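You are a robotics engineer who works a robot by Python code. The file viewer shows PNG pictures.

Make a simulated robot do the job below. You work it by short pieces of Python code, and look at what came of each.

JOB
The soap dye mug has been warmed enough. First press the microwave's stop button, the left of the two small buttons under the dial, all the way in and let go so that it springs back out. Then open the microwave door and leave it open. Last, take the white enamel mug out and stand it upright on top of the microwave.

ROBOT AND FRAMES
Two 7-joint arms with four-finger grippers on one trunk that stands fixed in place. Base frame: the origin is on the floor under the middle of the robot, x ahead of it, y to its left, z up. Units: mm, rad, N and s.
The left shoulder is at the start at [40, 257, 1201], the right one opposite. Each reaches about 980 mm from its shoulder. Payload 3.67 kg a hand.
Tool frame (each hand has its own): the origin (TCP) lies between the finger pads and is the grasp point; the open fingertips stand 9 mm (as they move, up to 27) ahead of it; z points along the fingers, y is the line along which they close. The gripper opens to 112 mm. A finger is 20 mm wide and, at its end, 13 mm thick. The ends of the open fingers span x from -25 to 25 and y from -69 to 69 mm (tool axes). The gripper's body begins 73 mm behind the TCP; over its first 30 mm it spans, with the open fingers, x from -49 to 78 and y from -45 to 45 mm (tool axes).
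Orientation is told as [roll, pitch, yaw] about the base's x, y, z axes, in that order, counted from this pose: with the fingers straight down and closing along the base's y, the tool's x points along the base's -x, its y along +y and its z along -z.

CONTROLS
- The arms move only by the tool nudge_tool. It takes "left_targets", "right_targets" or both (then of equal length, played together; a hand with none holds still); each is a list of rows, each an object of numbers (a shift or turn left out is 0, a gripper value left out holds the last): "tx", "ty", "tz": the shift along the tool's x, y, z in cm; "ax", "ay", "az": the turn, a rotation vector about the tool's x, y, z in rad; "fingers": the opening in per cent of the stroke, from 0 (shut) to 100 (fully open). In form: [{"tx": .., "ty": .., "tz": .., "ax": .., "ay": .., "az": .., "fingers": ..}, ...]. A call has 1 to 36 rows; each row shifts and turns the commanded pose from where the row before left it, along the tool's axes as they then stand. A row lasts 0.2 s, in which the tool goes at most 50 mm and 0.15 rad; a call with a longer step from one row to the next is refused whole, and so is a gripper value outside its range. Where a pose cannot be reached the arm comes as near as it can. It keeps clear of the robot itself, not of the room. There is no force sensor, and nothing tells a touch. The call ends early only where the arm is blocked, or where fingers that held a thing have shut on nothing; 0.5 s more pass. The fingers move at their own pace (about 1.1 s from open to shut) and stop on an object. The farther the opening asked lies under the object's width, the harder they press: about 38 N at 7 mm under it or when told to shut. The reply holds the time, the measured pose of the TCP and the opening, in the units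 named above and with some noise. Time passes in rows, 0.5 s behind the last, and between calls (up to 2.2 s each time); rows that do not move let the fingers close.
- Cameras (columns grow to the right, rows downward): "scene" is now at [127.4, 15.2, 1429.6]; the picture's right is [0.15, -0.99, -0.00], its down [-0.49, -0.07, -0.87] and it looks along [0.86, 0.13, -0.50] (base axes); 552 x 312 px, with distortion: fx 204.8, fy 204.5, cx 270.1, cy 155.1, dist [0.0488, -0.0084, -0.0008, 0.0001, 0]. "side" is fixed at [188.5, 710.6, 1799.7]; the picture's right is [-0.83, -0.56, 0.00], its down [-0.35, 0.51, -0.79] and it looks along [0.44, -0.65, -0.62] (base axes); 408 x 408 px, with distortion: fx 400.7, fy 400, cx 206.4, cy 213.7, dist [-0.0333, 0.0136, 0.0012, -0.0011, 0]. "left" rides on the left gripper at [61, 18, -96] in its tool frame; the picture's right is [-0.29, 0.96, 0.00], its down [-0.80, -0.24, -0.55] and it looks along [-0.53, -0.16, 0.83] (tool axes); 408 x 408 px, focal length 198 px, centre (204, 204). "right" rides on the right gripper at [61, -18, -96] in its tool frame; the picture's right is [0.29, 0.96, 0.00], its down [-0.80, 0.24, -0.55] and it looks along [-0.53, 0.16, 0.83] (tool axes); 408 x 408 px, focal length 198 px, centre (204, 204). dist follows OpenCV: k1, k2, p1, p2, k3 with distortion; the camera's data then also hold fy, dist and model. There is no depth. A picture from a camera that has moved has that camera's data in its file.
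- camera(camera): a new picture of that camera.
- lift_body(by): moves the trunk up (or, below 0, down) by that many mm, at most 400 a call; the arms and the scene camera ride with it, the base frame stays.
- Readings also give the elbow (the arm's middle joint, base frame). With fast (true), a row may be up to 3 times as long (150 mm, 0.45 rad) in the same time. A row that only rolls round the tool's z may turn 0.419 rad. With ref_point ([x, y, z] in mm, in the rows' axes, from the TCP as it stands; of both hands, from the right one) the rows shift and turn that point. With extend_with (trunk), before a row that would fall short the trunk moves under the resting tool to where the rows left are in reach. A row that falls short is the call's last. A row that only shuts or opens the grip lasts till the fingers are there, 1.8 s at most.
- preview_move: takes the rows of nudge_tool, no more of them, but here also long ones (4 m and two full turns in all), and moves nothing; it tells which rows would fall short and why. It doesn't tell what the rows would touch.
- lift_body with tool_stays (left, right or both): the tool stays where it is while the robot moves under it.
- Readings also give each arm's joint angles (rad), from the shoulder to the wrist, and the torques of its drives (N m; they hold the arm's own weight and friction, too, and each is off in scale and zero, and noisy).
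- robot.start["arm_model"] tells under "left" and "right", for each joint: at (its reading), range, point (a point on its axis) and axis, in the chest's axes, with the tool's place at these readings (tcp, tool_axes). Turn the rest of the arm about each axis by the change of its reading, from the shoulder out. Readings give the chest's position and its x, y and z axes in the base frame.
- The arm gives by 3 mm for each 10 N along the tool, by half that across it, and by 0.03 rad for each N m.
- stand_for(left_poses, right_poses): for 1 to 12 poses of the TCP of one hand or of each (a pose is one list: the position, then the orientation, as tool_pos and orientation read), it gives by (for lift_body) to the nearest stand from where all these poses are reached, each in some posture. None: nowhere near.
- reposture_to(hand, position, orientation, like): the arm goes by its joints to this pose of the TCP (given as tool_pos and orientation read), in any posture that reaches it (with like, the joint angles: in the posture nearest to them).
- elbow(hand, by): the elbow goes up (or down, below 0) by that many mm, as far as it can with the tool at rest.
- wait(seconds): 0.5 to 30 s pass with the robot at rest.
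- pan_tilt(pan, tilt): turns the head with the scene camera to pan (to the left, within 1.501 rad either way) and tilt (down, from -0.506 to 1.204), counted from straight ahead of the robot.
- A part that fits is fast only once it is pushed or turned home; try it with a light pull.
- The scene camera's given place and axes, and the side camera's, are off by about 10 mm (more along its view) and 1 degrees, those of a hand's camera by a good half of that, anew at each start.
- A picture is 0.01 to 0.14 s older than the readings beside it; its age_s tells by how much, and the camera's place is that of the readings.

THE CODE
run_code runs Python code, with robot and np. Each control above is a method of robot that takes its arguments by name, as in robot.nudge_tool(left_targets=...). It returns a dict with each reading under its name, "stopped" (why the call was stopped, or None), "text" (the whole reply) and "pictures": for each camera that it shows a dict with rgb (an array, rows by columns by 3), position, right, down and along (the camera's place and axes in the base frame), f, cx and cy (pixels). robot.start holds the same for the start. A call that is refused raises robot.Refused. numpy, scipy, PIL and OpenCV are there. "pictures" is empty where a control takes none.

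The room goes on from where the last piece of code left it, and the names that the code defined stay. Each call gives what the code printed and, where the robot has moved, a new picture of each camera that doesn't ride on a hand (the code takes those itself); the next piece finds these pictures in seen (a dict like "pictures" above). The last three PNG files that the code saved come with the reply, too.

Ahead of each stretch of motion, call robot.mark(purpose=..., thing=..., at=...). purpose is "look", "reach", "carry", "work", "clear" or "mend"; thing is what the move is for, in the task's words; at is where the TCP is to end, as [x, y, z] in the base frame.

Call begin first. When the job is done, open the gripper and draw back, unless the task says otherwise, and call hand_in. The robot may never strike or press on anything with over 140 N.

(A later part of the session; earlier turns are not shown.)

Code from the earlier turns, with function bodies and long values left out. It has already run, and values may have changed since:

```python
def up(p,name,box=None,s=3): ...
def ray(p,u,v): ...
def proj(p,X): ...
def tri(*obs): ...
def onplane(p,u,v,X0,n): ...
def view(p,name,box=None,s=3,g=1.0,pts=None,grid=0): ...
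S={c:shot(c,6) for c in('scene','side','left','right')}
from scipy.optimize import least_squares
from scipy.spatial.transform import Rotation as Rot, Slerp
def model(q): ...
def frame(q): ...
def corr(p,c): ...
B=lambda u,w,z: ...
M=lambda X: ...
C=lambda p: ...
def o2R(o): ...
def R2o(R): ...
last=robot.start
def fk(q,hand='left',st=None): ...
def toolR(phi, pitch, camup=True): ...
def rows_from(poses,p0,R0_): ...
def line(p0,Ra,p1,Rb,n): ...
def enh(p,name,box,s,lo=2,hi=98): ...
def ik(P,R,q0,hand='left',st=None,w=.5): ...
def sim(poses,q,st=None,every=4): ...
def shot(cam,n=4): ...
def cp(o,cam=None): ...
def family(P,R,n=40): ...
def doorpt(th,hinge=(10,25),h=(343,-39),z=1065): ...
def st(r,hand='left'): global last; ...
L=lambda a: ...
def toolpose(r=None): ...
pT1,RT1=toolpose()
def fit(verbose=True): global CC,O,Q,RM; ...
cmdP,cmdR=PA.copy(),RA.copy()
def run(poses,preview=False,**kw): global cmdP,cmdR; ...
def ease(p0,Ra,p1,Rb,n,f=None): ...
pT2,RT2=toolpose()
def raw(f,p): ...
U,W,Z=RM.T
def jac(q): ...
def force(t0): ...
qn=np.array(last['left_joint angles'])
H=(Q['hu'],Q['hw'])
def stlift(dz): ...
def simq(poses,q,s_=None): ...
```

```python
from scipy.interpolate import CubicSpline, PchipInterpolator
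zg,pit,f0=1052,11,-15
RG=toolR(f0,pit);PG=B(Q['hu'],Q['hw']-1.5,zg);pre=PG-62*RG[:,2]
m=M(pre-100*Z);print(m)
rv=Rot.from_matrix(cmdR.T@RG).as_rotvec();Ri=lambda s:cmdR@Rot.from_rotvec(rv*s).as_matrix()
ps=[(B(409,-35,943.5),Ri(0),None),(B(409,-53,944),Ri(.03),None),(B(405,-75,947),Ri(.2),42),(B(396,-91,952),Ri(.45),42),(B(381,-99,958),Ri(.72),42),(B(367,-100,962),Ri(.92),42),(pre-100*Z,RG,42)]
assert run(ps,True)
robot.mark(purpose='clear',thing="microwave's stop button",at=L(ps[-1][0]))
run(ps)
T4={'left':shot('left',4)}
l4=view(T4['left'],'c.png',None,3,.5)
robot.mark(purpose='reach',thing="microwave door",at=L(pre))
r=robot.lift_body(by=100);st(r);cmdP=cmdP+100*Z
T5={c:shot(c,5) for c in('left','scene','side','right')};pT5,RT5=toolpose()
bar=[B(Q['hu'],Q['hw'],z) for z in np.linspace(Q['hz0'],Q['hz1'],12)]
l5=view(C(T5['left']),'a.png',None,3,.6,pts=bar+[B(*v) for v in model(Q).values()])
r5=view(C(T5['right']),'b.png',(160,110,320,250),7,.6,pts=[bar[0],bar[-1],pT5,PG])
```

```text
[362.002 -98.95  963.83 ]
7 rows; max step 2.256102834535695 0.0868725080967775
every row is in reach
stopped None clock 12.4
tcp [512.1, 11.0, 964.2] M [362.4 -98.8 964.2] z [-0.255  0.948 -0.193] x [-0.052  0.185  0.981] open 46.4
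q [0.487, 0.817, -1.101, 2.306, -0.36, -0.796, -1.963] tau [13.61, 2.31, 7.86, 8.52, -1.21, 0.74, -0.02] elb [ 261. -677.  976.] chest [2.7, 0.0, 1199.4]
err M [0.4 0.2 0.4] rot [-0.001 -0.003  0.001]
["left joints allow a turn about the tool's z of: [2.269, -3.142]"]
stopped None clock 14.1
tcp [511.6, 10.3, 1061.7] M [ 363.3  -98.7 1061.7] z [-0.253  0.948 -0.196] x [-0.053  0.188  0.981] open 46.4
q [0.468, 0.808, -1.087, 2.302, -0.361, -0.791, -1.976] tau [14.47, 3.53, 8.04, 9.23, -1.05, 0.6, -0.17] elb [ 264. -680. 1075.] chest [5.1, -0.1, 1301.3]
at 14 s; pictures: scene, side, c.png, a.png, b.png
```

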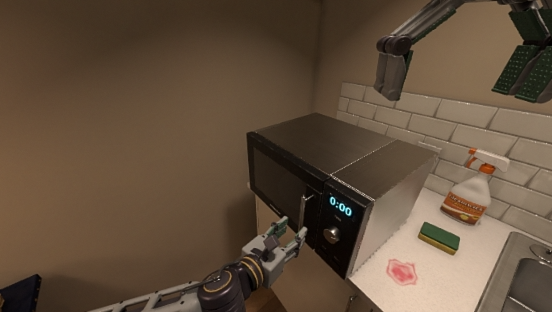

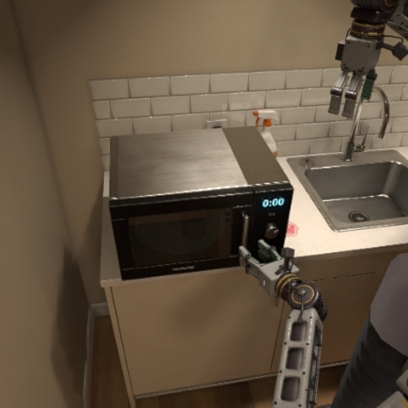

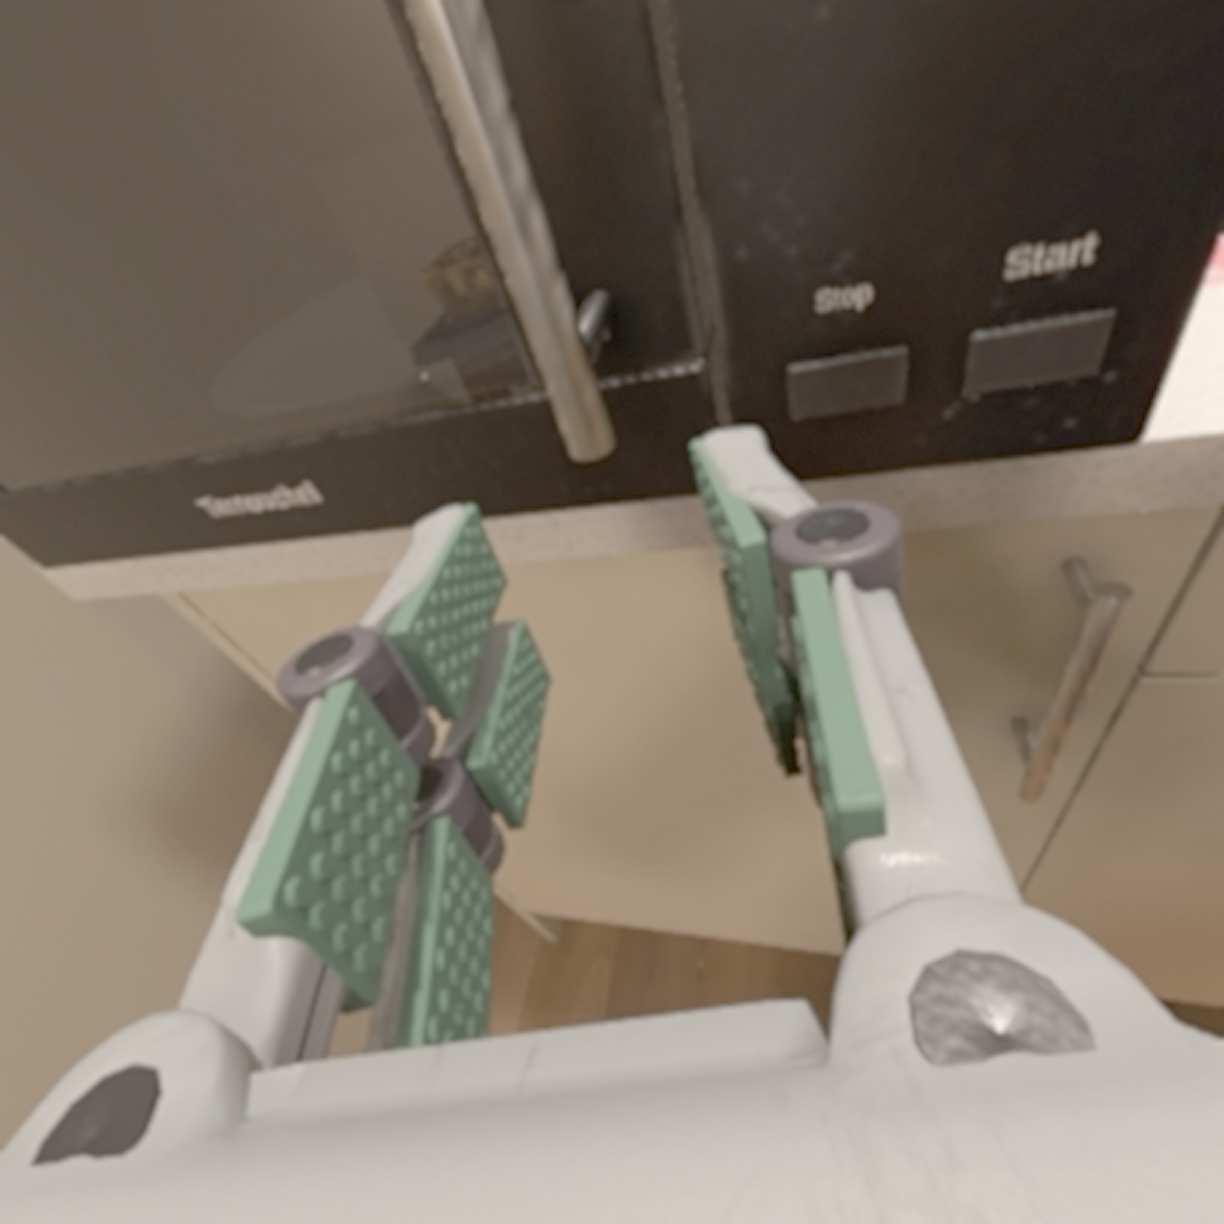

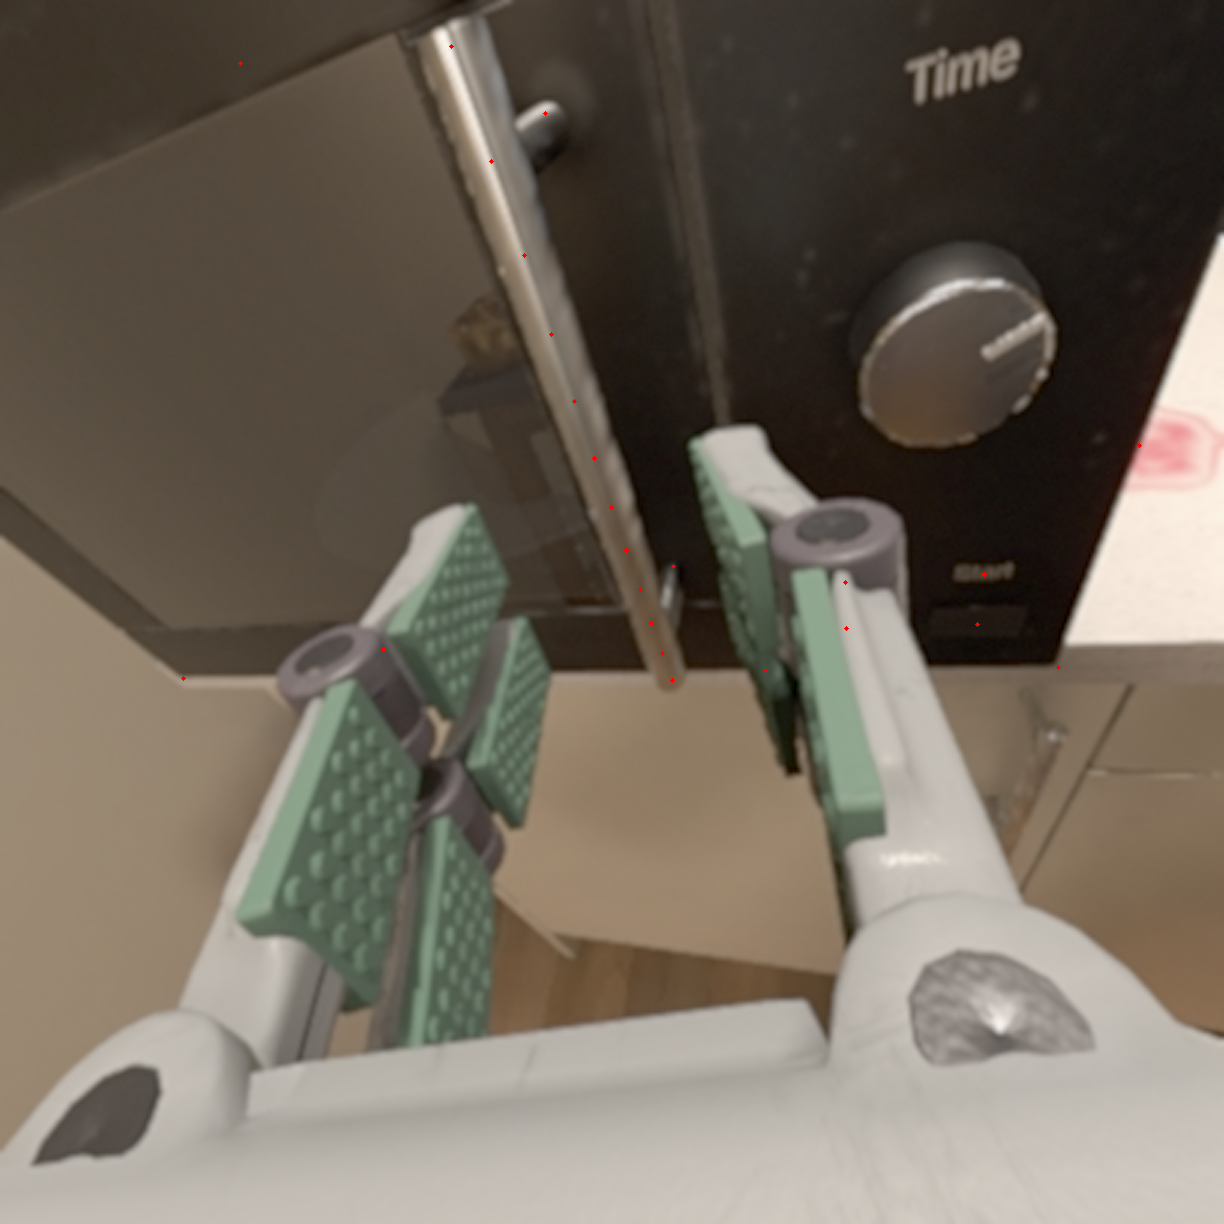

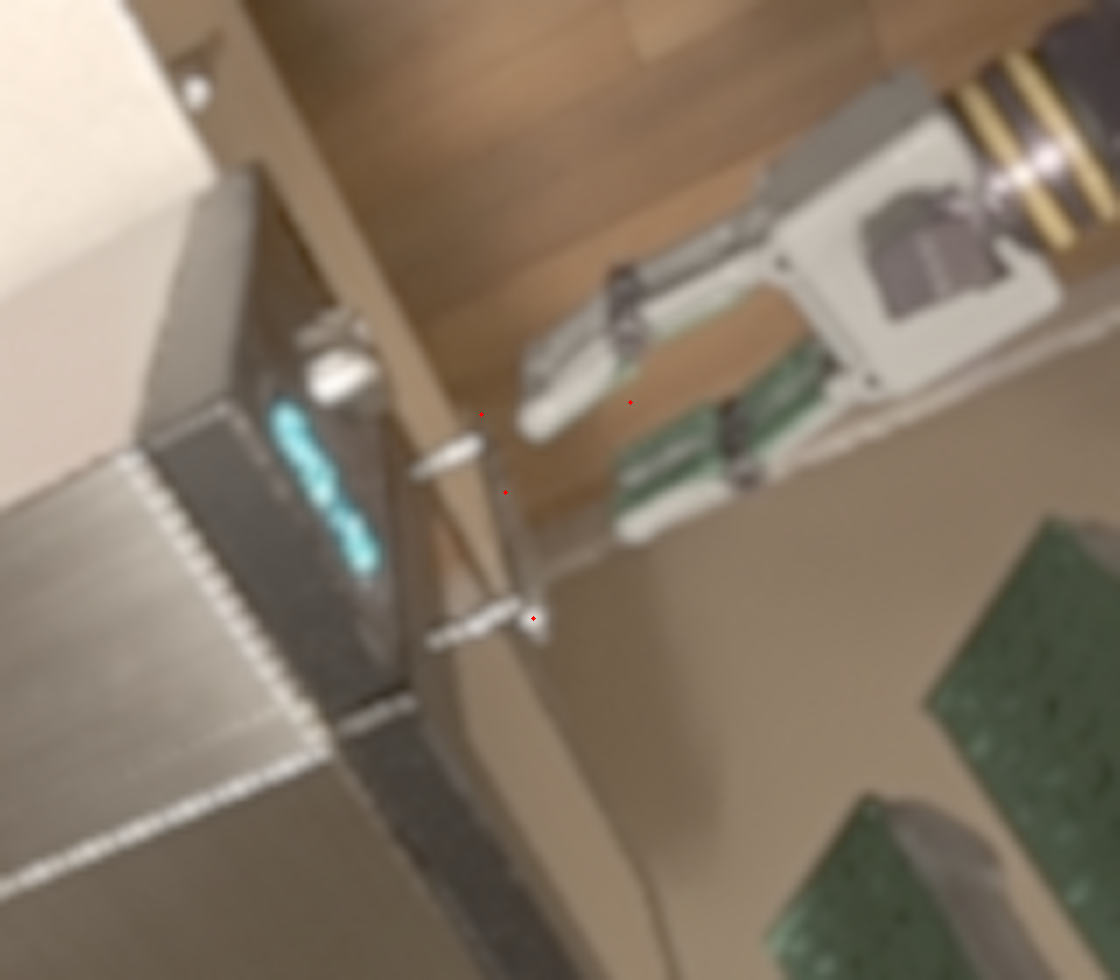

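```python
cmdP=pT5.copy()
PG=B(Q['hu']+.5,Q['hw'],zg)-5*RG[:,2]
ps=ease(cmdP,cmdR,PG,RG,6,28)+[(PG,RG,0)]
assert run(ps,True)
robot.mark(purpose='reach',thing="microwave door",at=L(PG))
run(ps)
T6={c:shot(c,5) for c in('left','scene','side','right')};pT6,RT6=toolpose();tau6=np.array(last['left_joint torques'])
l6=view(C(T6['left']),'a.png',None,2,.6,pts=bar)
r6=view(C(T6['right']),'b.png',(160,110,320,330),6,.6,pts=[bar[0],bar[-1],pT6])
```

```text
7 rows; max step 1.4494886720405258 0.0
every row is in reach
stopped None clock 16.3
tcp [563.0, -17.9, 1054.6] M [ 346.8  -42.4 1054.6] z [-0.251  0.949 -0.193] x [-0.05   0.186  0.981] open 11.3
q [0.559, 0.682, -1.107, 2.138, -0.312, -0.759, -2.011] tau [17.21, 1.49, 9.46, 8.43, -0.91, 0.78, -0.03] elb [ 265. -627. 1063.] chest [5.3, -0.2, 1301.2]
err M [-1.3  1.   1.6] rot [-0.002 -0.001 -0.003]
["left joints allow a turn about the tool's z of: [2.269, -2.967]"]
at 16 s; pictures: scene, side, a.png, b.png
```

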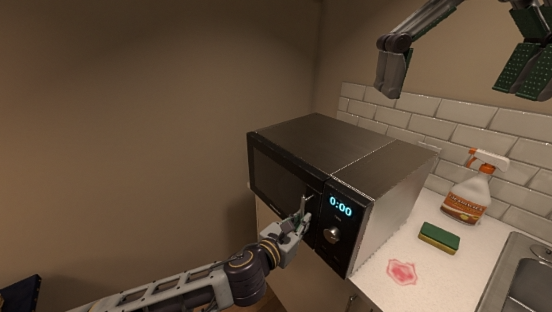

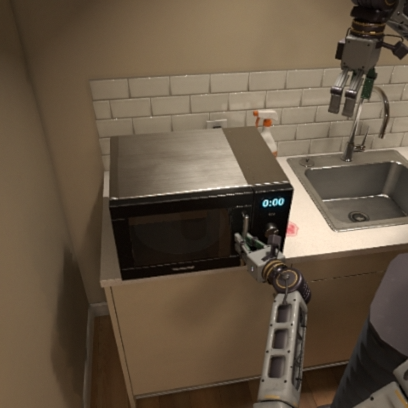

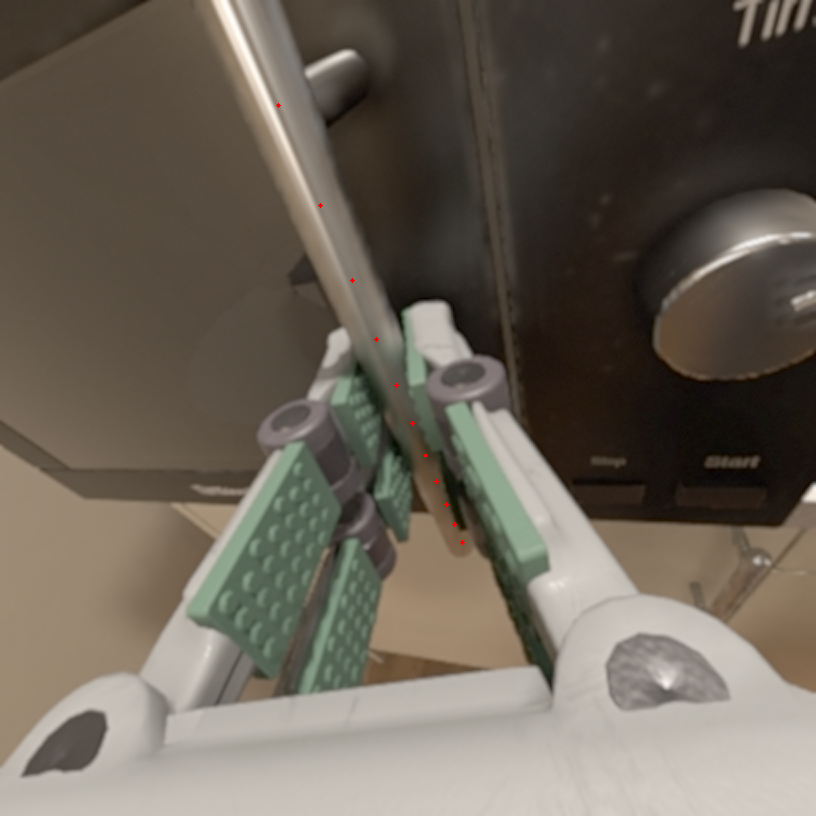

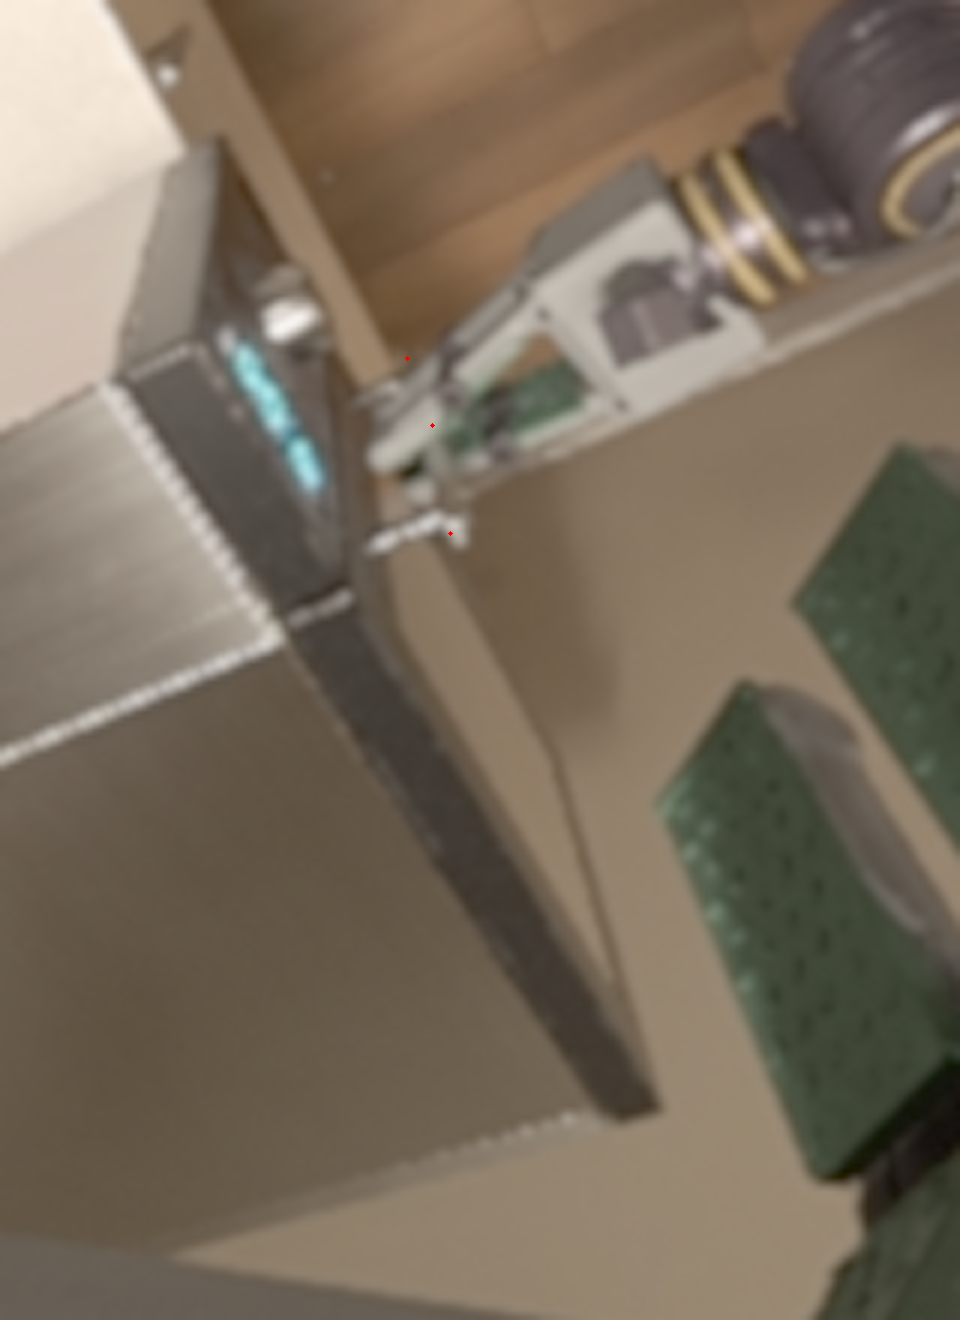

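```python
cmdP=cmdP+(pre-pT5)
barT=np.array([0,0,4.]);bar0=M(cmdP+cmdR@barT);print(bar0)
phi=lambda t:-15+t*37/84
def doorpose(t,hinge):
    R=toolR(phi(t),pit);return (doorpt(t,hinge=hinge,h=bar0[:2],z=bar0[2])-R@barT,R)
hinge=(5,16)
ps=[doorpose(t,hinge) for t in(.7,1.8,3.3,5.3,7.8,10.3,12.5,14)]
assert run(ps,True)
robot.mark(purpose='work',thing="microwave door",at=L(ps[-1][0]))
run(ps);print('F',force(tau6))
T7={c:shot(c,5) for c in('left','scene','side','right')};pT7,RT7=toolpose()
l7=view(C(T7['left']),'a.png',None,2,.6,pts=[pT7+RT7@barT+Z*k for k in range(-80,80,16)])
r7=view(C(T7['right']),'b.png',(160,110,320,330),6,.6,pts=[pT7])
d7=view(T7['side'],'c.png',(90,115,310,315),6,.7)
```

```text
[ 345.741  -39.906 1054.321]
8 rows; max step 1.510237930643896 0.01921939950112804
every row is in reach
stopped None clock 18.3
tcp [517.7, 54.1, 1055.4] M [ 328.  -125.4 1055.4] z [-0.137  0.972 -0.192] x [-0.027  0.19   0.981] open 11.3
q [0.468, 1.004, -1.042, 2.293, -0.304, -0.52, -1.915] tau [16.55, 8.71, 11.87, 3.52, -1.12, -1.53, -0.13] elb [ 249. -730. 1119.] chest [3.7, -0.3, 1300.4]
err M [ 5.3 -0.8  0.3] rot [-0.001 -0.    -0.014]
["left joints allow a turn about the tool's z of: [2.094, -4.189]"]
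F [-10.7 -13.1  -0.2]
at 18 s; pictures: scene, side, a.png, b.png, c.png
```

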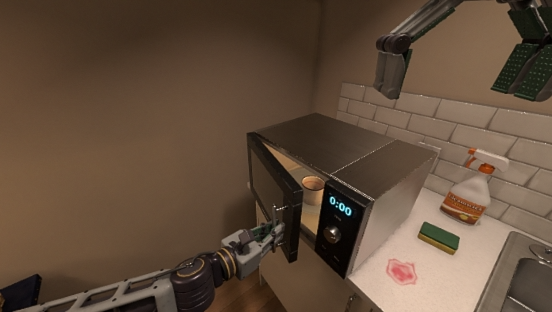

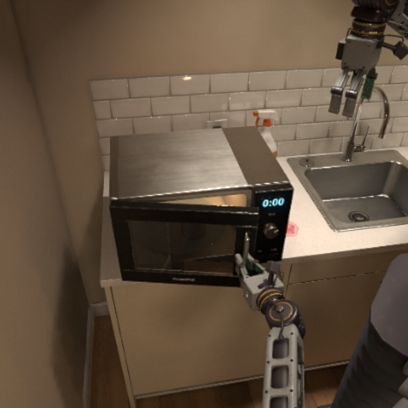

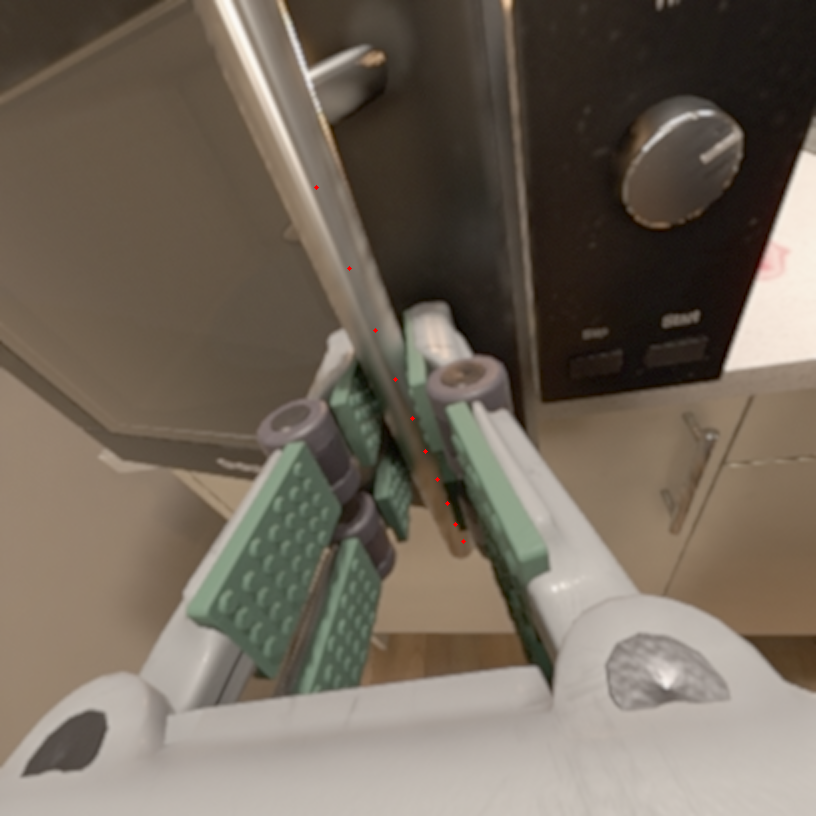

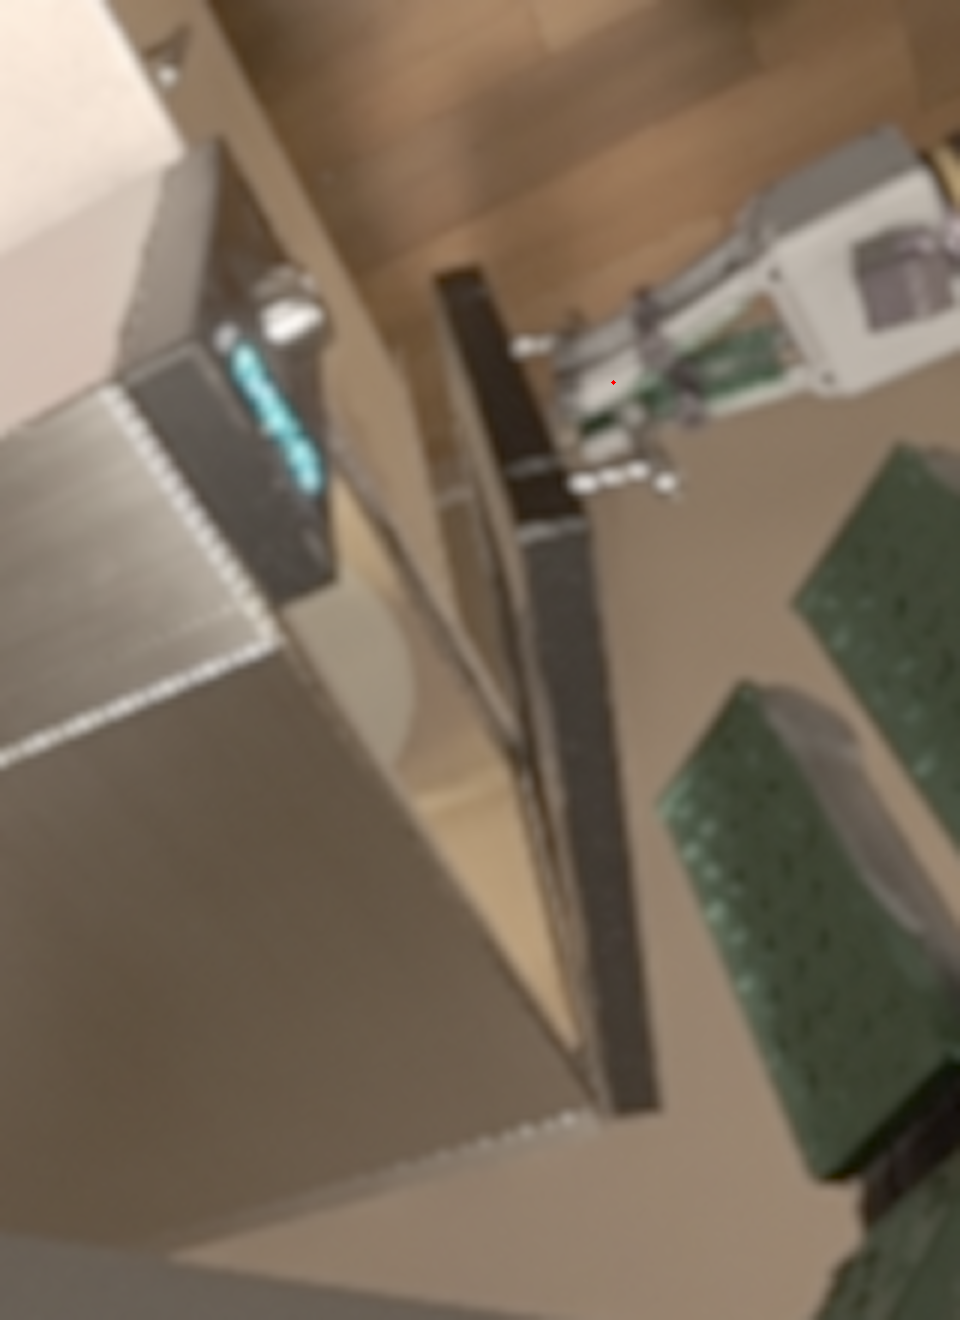

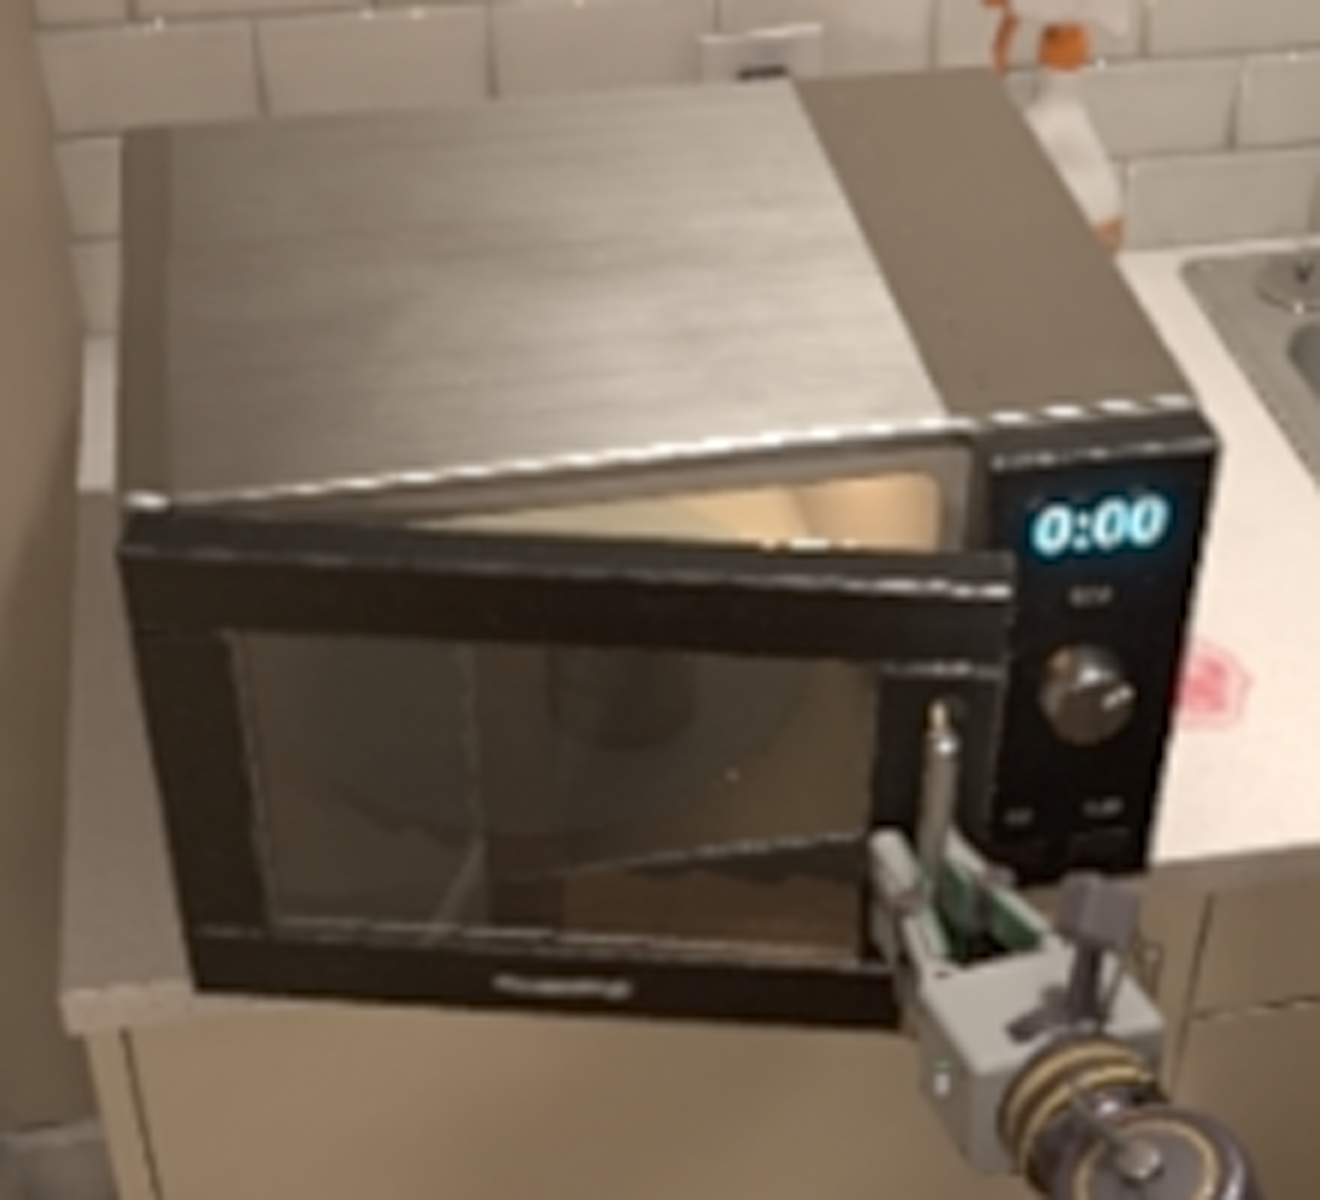

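```python
bars=[M(pT6+RT6@barT),M(pT7+RT7@barT)];print(bars)
hinge=(1,-2);bar0=np.array([346.2,-38.6,bar0[2]])
ps=[doorpose(t,hinge) for t in(15.5,18.5,22.5,27,31.5,36,40.5,44.5,48,50)]
assert run(ps,True)
robot.mark(purpose='work',thing="microwave door",at=L(ps[-1][0]))
run(ps)
T8={c:shot(c,5) for c in('left','scene','side','right')};pT8,RT8=toolpose();bars.append(M(pT8+RT8@barT))
print([np.linalg.norm(b[:2]-hinge) for b in bars])
l8=view(C(T8['left']),'a.png',None,2,.6,pts=[pT8+RT8@barT+Z*k for k in range(-80,80,16)])
r8=view(C(T8['right']),'b.png',(160,60,408,330),4,.6,pts=[pT8])
s8=view(T8['scene'],'c.png',(130,110,380,312),5,.7)
```

```text
[array([ 345.749,  -38.607, 1053.83 ]), array([ 327.484, -121.493, 1054.634])]
10 rows; max step 2.7348768960129246 0.034594919102030594
every row is in reach
stopped None clock 21.2
tcp [493.9, 267.1, 1056.1] M [ 194.6 -293.1 1056.1] z [ 0.126  0.974 -0.187] x [0.023 0.185 0.982] open 11.3
q [-0.571, 1.103, 0.215, 2.142, -0.745, 0.501, -1.449] tau [8.26, 12.58, 9.4, 5.55, 0.47, -0.4, -0.05] elb [ 339. -872. 1156.] chest [4.3, 0.9, 1301.3]
err M [0.2 0.8 1. ] rot [ 0.004 -0.001 -0.006]
["left joints allow a turn about the tool's z of: [1.92, -5.236]"]
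[np.float64(346.68664564563846), np.float64(347.66432946090123), np.float64(346.605035999209)]
at 21 s; pictures: scene, side, a.png, b.png, c.png
```

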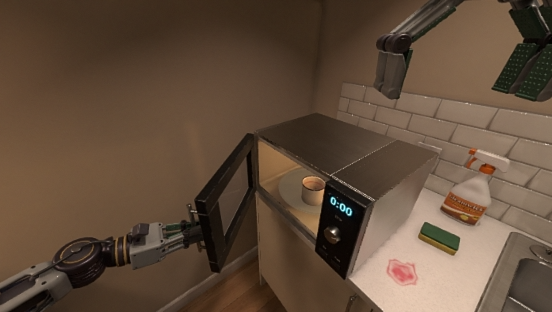

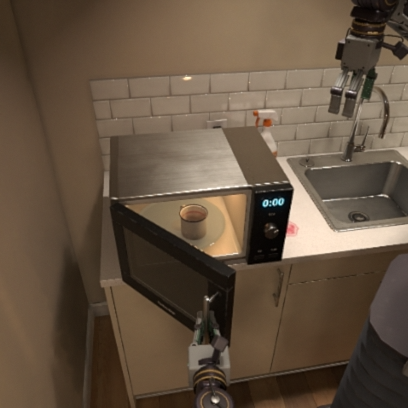

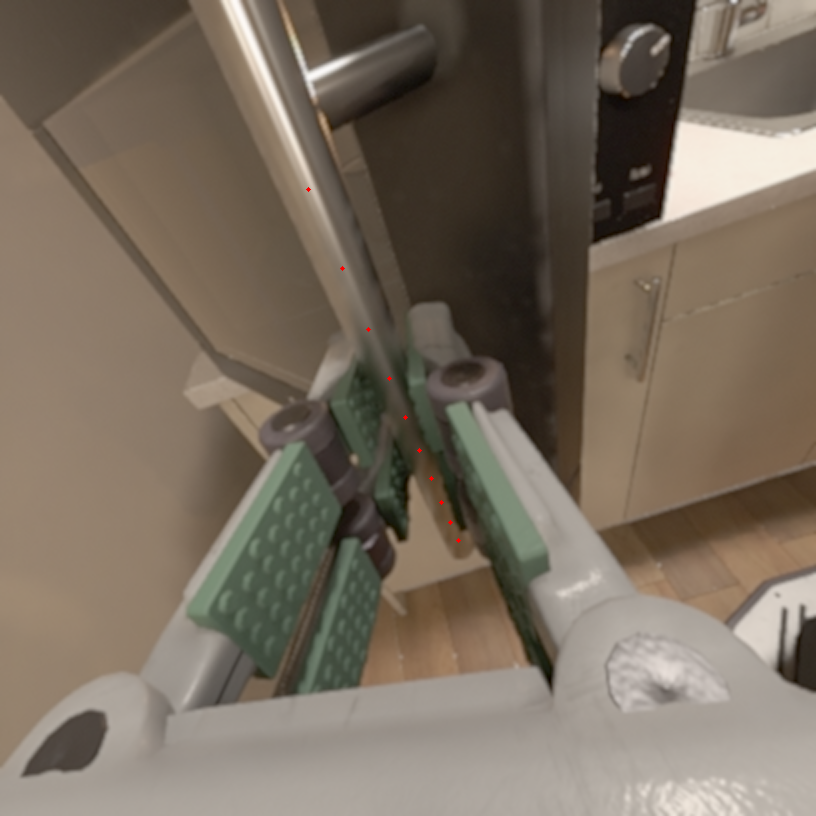

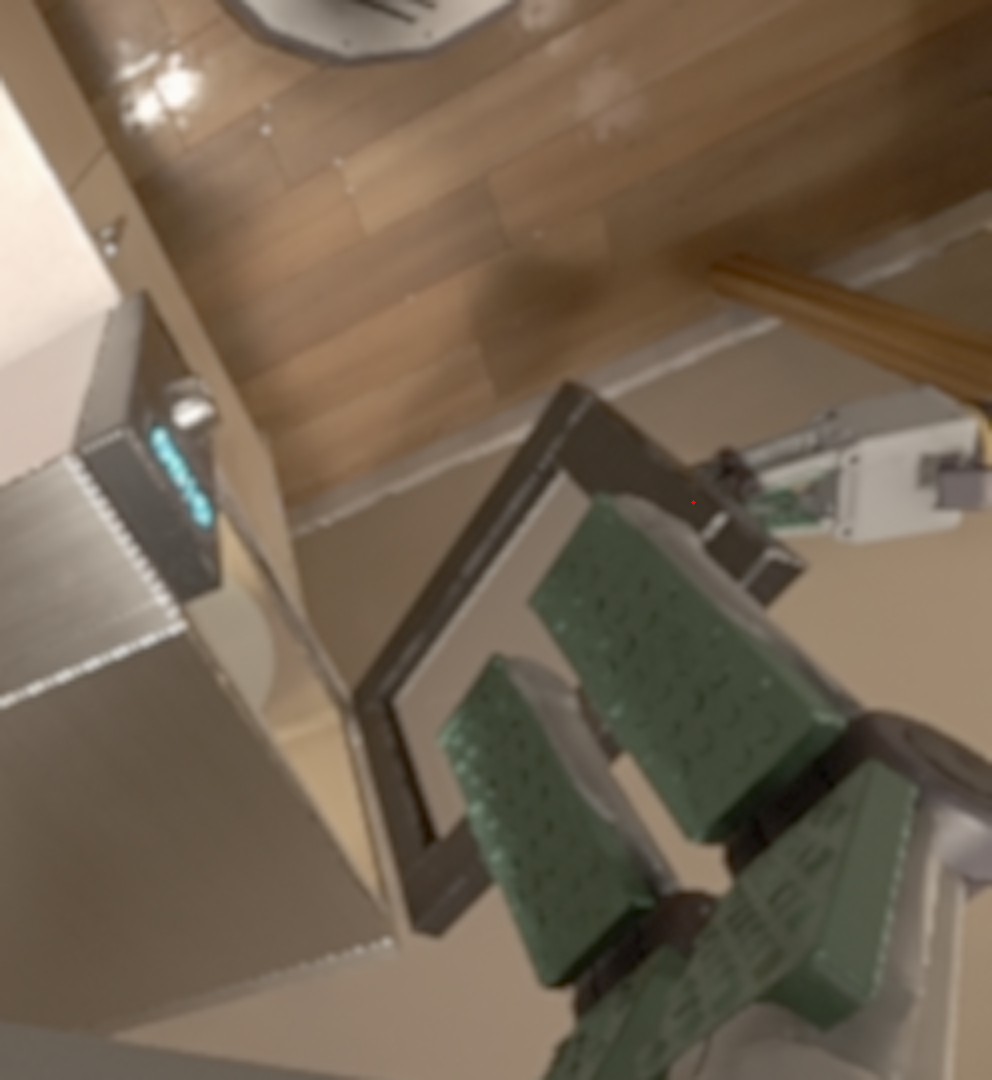

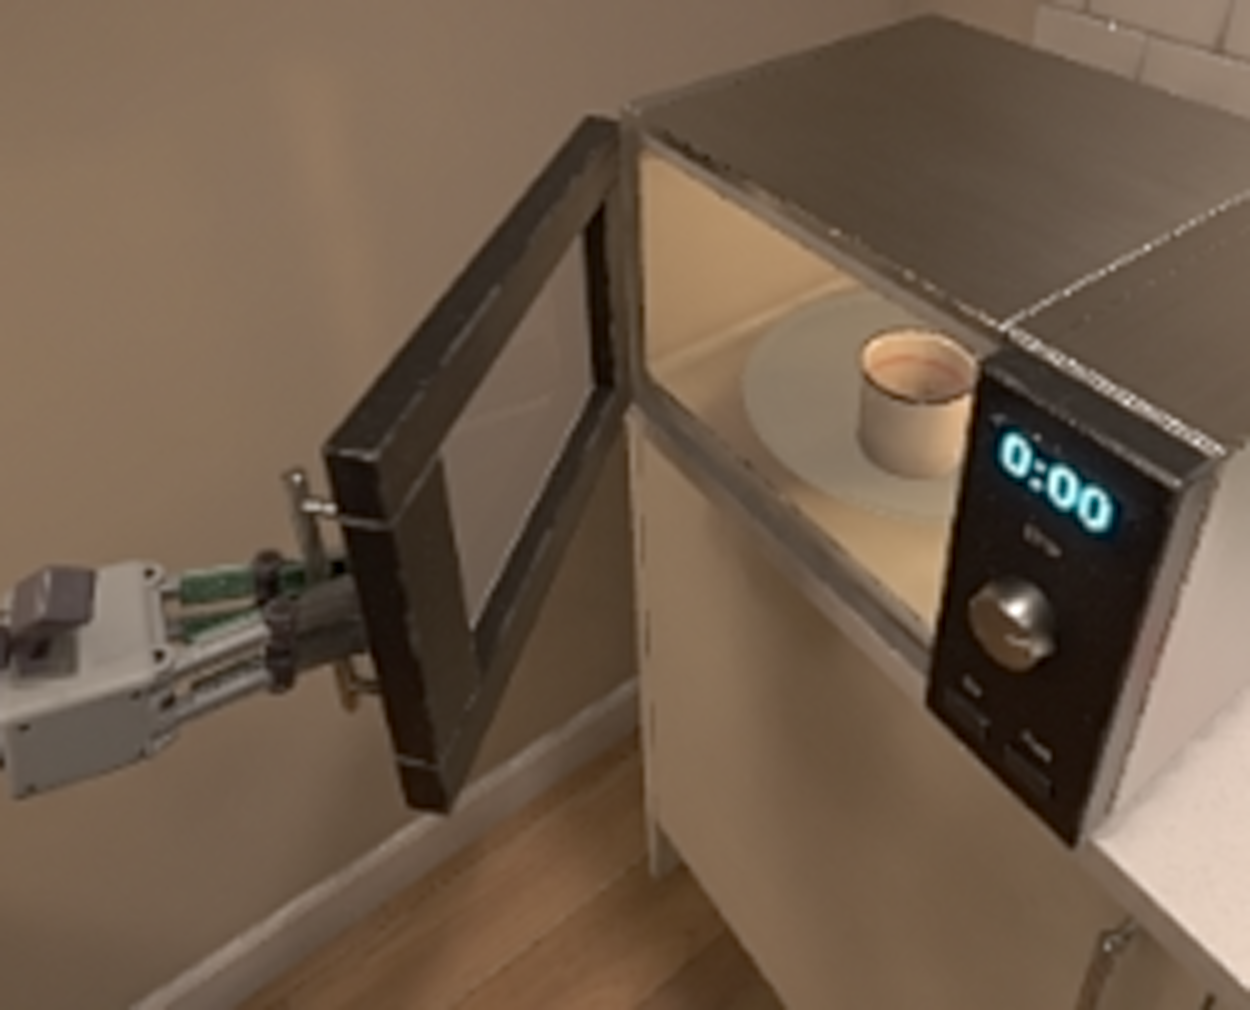

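```python
print('table corner',M(tri((C(S['scene']),22,257),(C(T7['scene']),39,275))[0]),M(onplane(C(T7['scene']),39,275,[0,0,750],[0,0,1])))
phi=lambda t:-15+t*37/84+max(0,t-50)*4/36
ps=[doorpose(t,hinge) for t in(51.5,54.5,58.5,63,67.5,72,76,79.5,82.5,84.7,86)]
assert run(ps,True)
robot.mark(purpose='work',thing="microwave door",at=L(ps[-1][0]))
run(ps)
T9={c:shot(c,8) for c in('left','scene','side','right')};pT9,RT9=toolpose();bars.append(M(pT9+RT9@barT))
print([np.linalg.norm(b[:2]-hinge) for b in bars])
l9=view(T9['left'],'a.png',None,2,.6)
d9=view(T9['side'],'b.png',(105,180,265,290),8,.8)
s9=view(T9['scene'],'c.png',(245,120,345,260),9,.8)
```

```text
table corner [-219.44  -742.384  770.7  ] [-242.697 -753.621  750.   ]
11 rows; max step 2.740111115266746 0.04332156536200221
every row is in reach
stopped None clock 24.0
tcp [598.6, 458.8, 1055.6] M [ -14.9 -355.  1055.6] z [ 0.445  0.875 -0.19 ] x [0.086 0.169 0.982] open 11.3
q [0.408, 1.002, -0.265, 1.143, -0.74, 1.477, -1.599] tau [18.03, 18.99, 10.09, 5.8, 1.64, -0.58, 0.04] elb [ 245. -736. 1134.] chest [3.5, 2.2, 1301.2]
err M [-1.7 -2.6  0.5] rot [ 0.001 -0.    -0.001]
["left joints allow a turn about the tool's z of: [1.571, -4.887]"]
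[np.float64(346.68664564563846), np.float64(347.66432946090123), np.float64(346.605035999209), np.float64(349.7790024902009)]
at 24 s; pictures: scene, side, a.png, b.png, c.png
```

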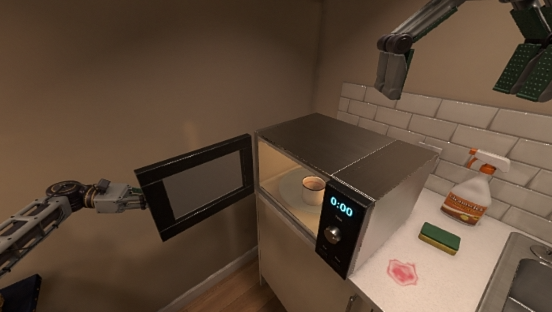

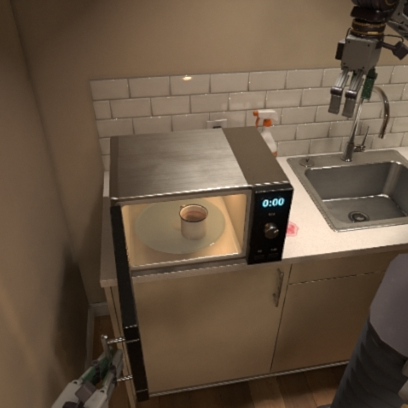

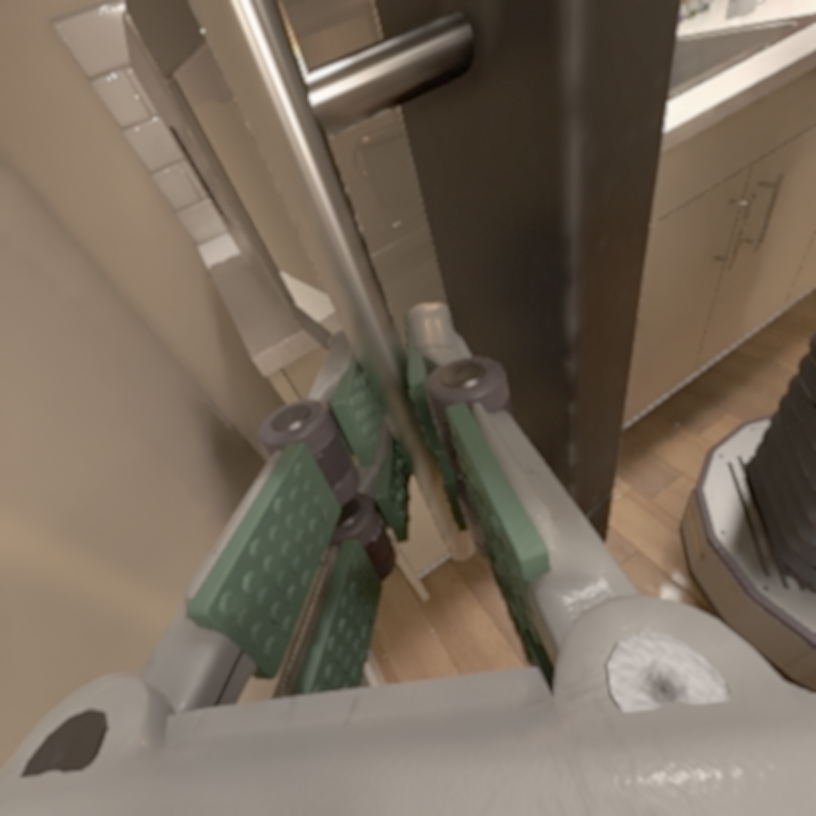

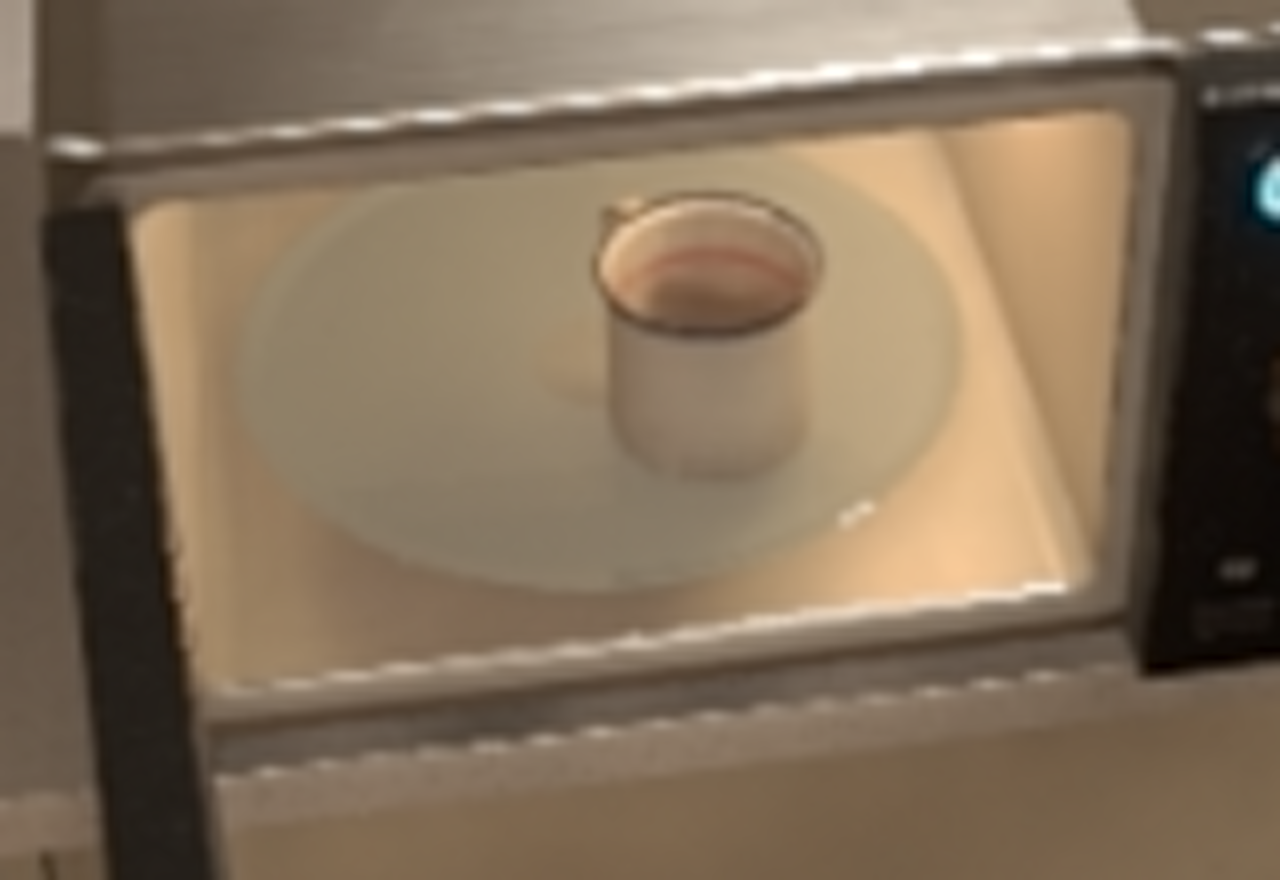

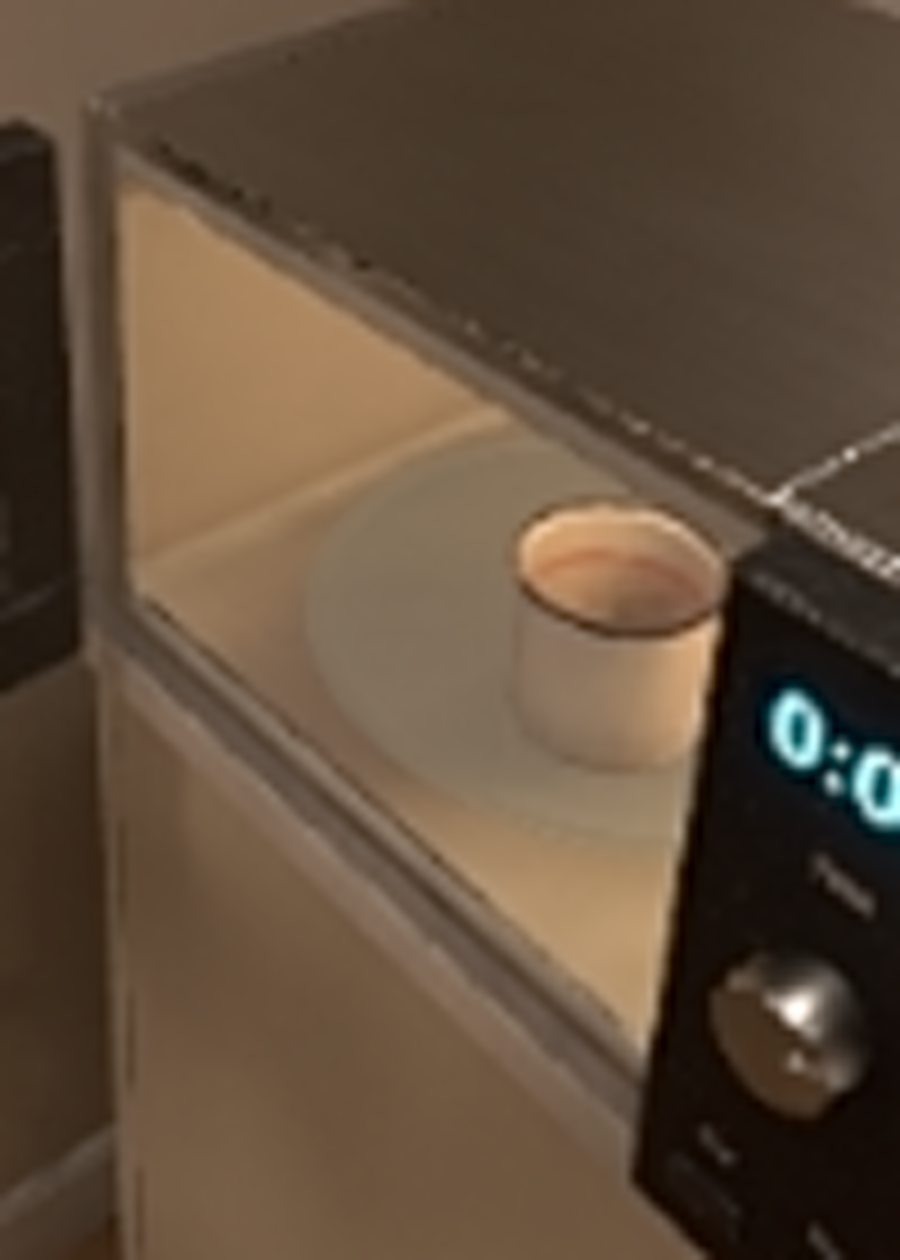

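```python
rimobs=[d9(*a) for a in[(595,268),(620,223),(700,194),(775,205),(822,255),(790,316),(710,335),(630,315)]]+[s9(*a) for a in[(517,550),(545,510),(605,499),(680,520),(727,580),(700,622),(640,635),(560,612)]]
def fitrim(obs,x0=(235,165,1030,40)):
    def f(x):
        return [np.linalg.norm(M(onplane(*cp(o),[0,0,x[2]],[0,0,1]))[:2]-x[:2])-x[3] for o in obs]
    s=least_squares(f,x0);return s.x,np.abs(s.fun).max()
mug,e=fitrim(rimobs);print(mug,e)
def bottomz(o,r):
    p,d=ray(*cp(o));c=B(mug[0],mug[1],0);dist=np.linalg.norm((c-p)[:2])-r;return p[2]+d[2]*dist/np.linalg.norm(d[:2])
print('bottom',bottomz(d9(708,480),mug[3]-5),bottomz(s9(615,772),mug[3]-5))
print('handle',M(onplane(*cp(d9(612,208)),[0,0,mug[2]-12],[0,0,1])))
for xy in[(130,210),(1130,112),(1092,585),(205,695),(700,150),(700,632)]: print('opening',M(onplane(*cp(d9(*xy)),B(0,30,0),W)).round())
for xy in[(118,178),(132,595),(500,402),(400,830)]: print('opening s',M(onplane(*cp(s9(*xy)),B(0,30,0),W)).round())
plate=[d9(*a) for a in[(236,380),(330,535),(600,592),(850,522),(965,350),(880,200),(330,220)]]+[s9(*a) for a in[(305,610),(360,490),(480,432),(380,740),(520,825),(650,848)]]
print('plate',fitrim(plate,(190,200,960,140)))
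```

```text
[ 232.053  135.591 1043.111   43.904] 1.7420108015268738
bottom 965.7326540377474 965.7854696061255
handle [ 201.044  192.359 1031.111]
opening [  26.   30. 1174.]
opening [ 362.   30. 1173.]
opening [362.  30. 950.]
opening [ 26.  30. 950.]
opening [ 214.   30. 1175.]
opening [210.  30. 951.]
opening s [  26.   30. 1171.]
opening s [ 25.  30. 945.]
opening s [ 257.   30. 1176.]
opening s [221.  30. 948.]
plate (array([193.836, 187.425, 969.196, 148.503]), np.float64(5.208625014940054))
at 24 s; pictures: none, as the robot has not moved
```

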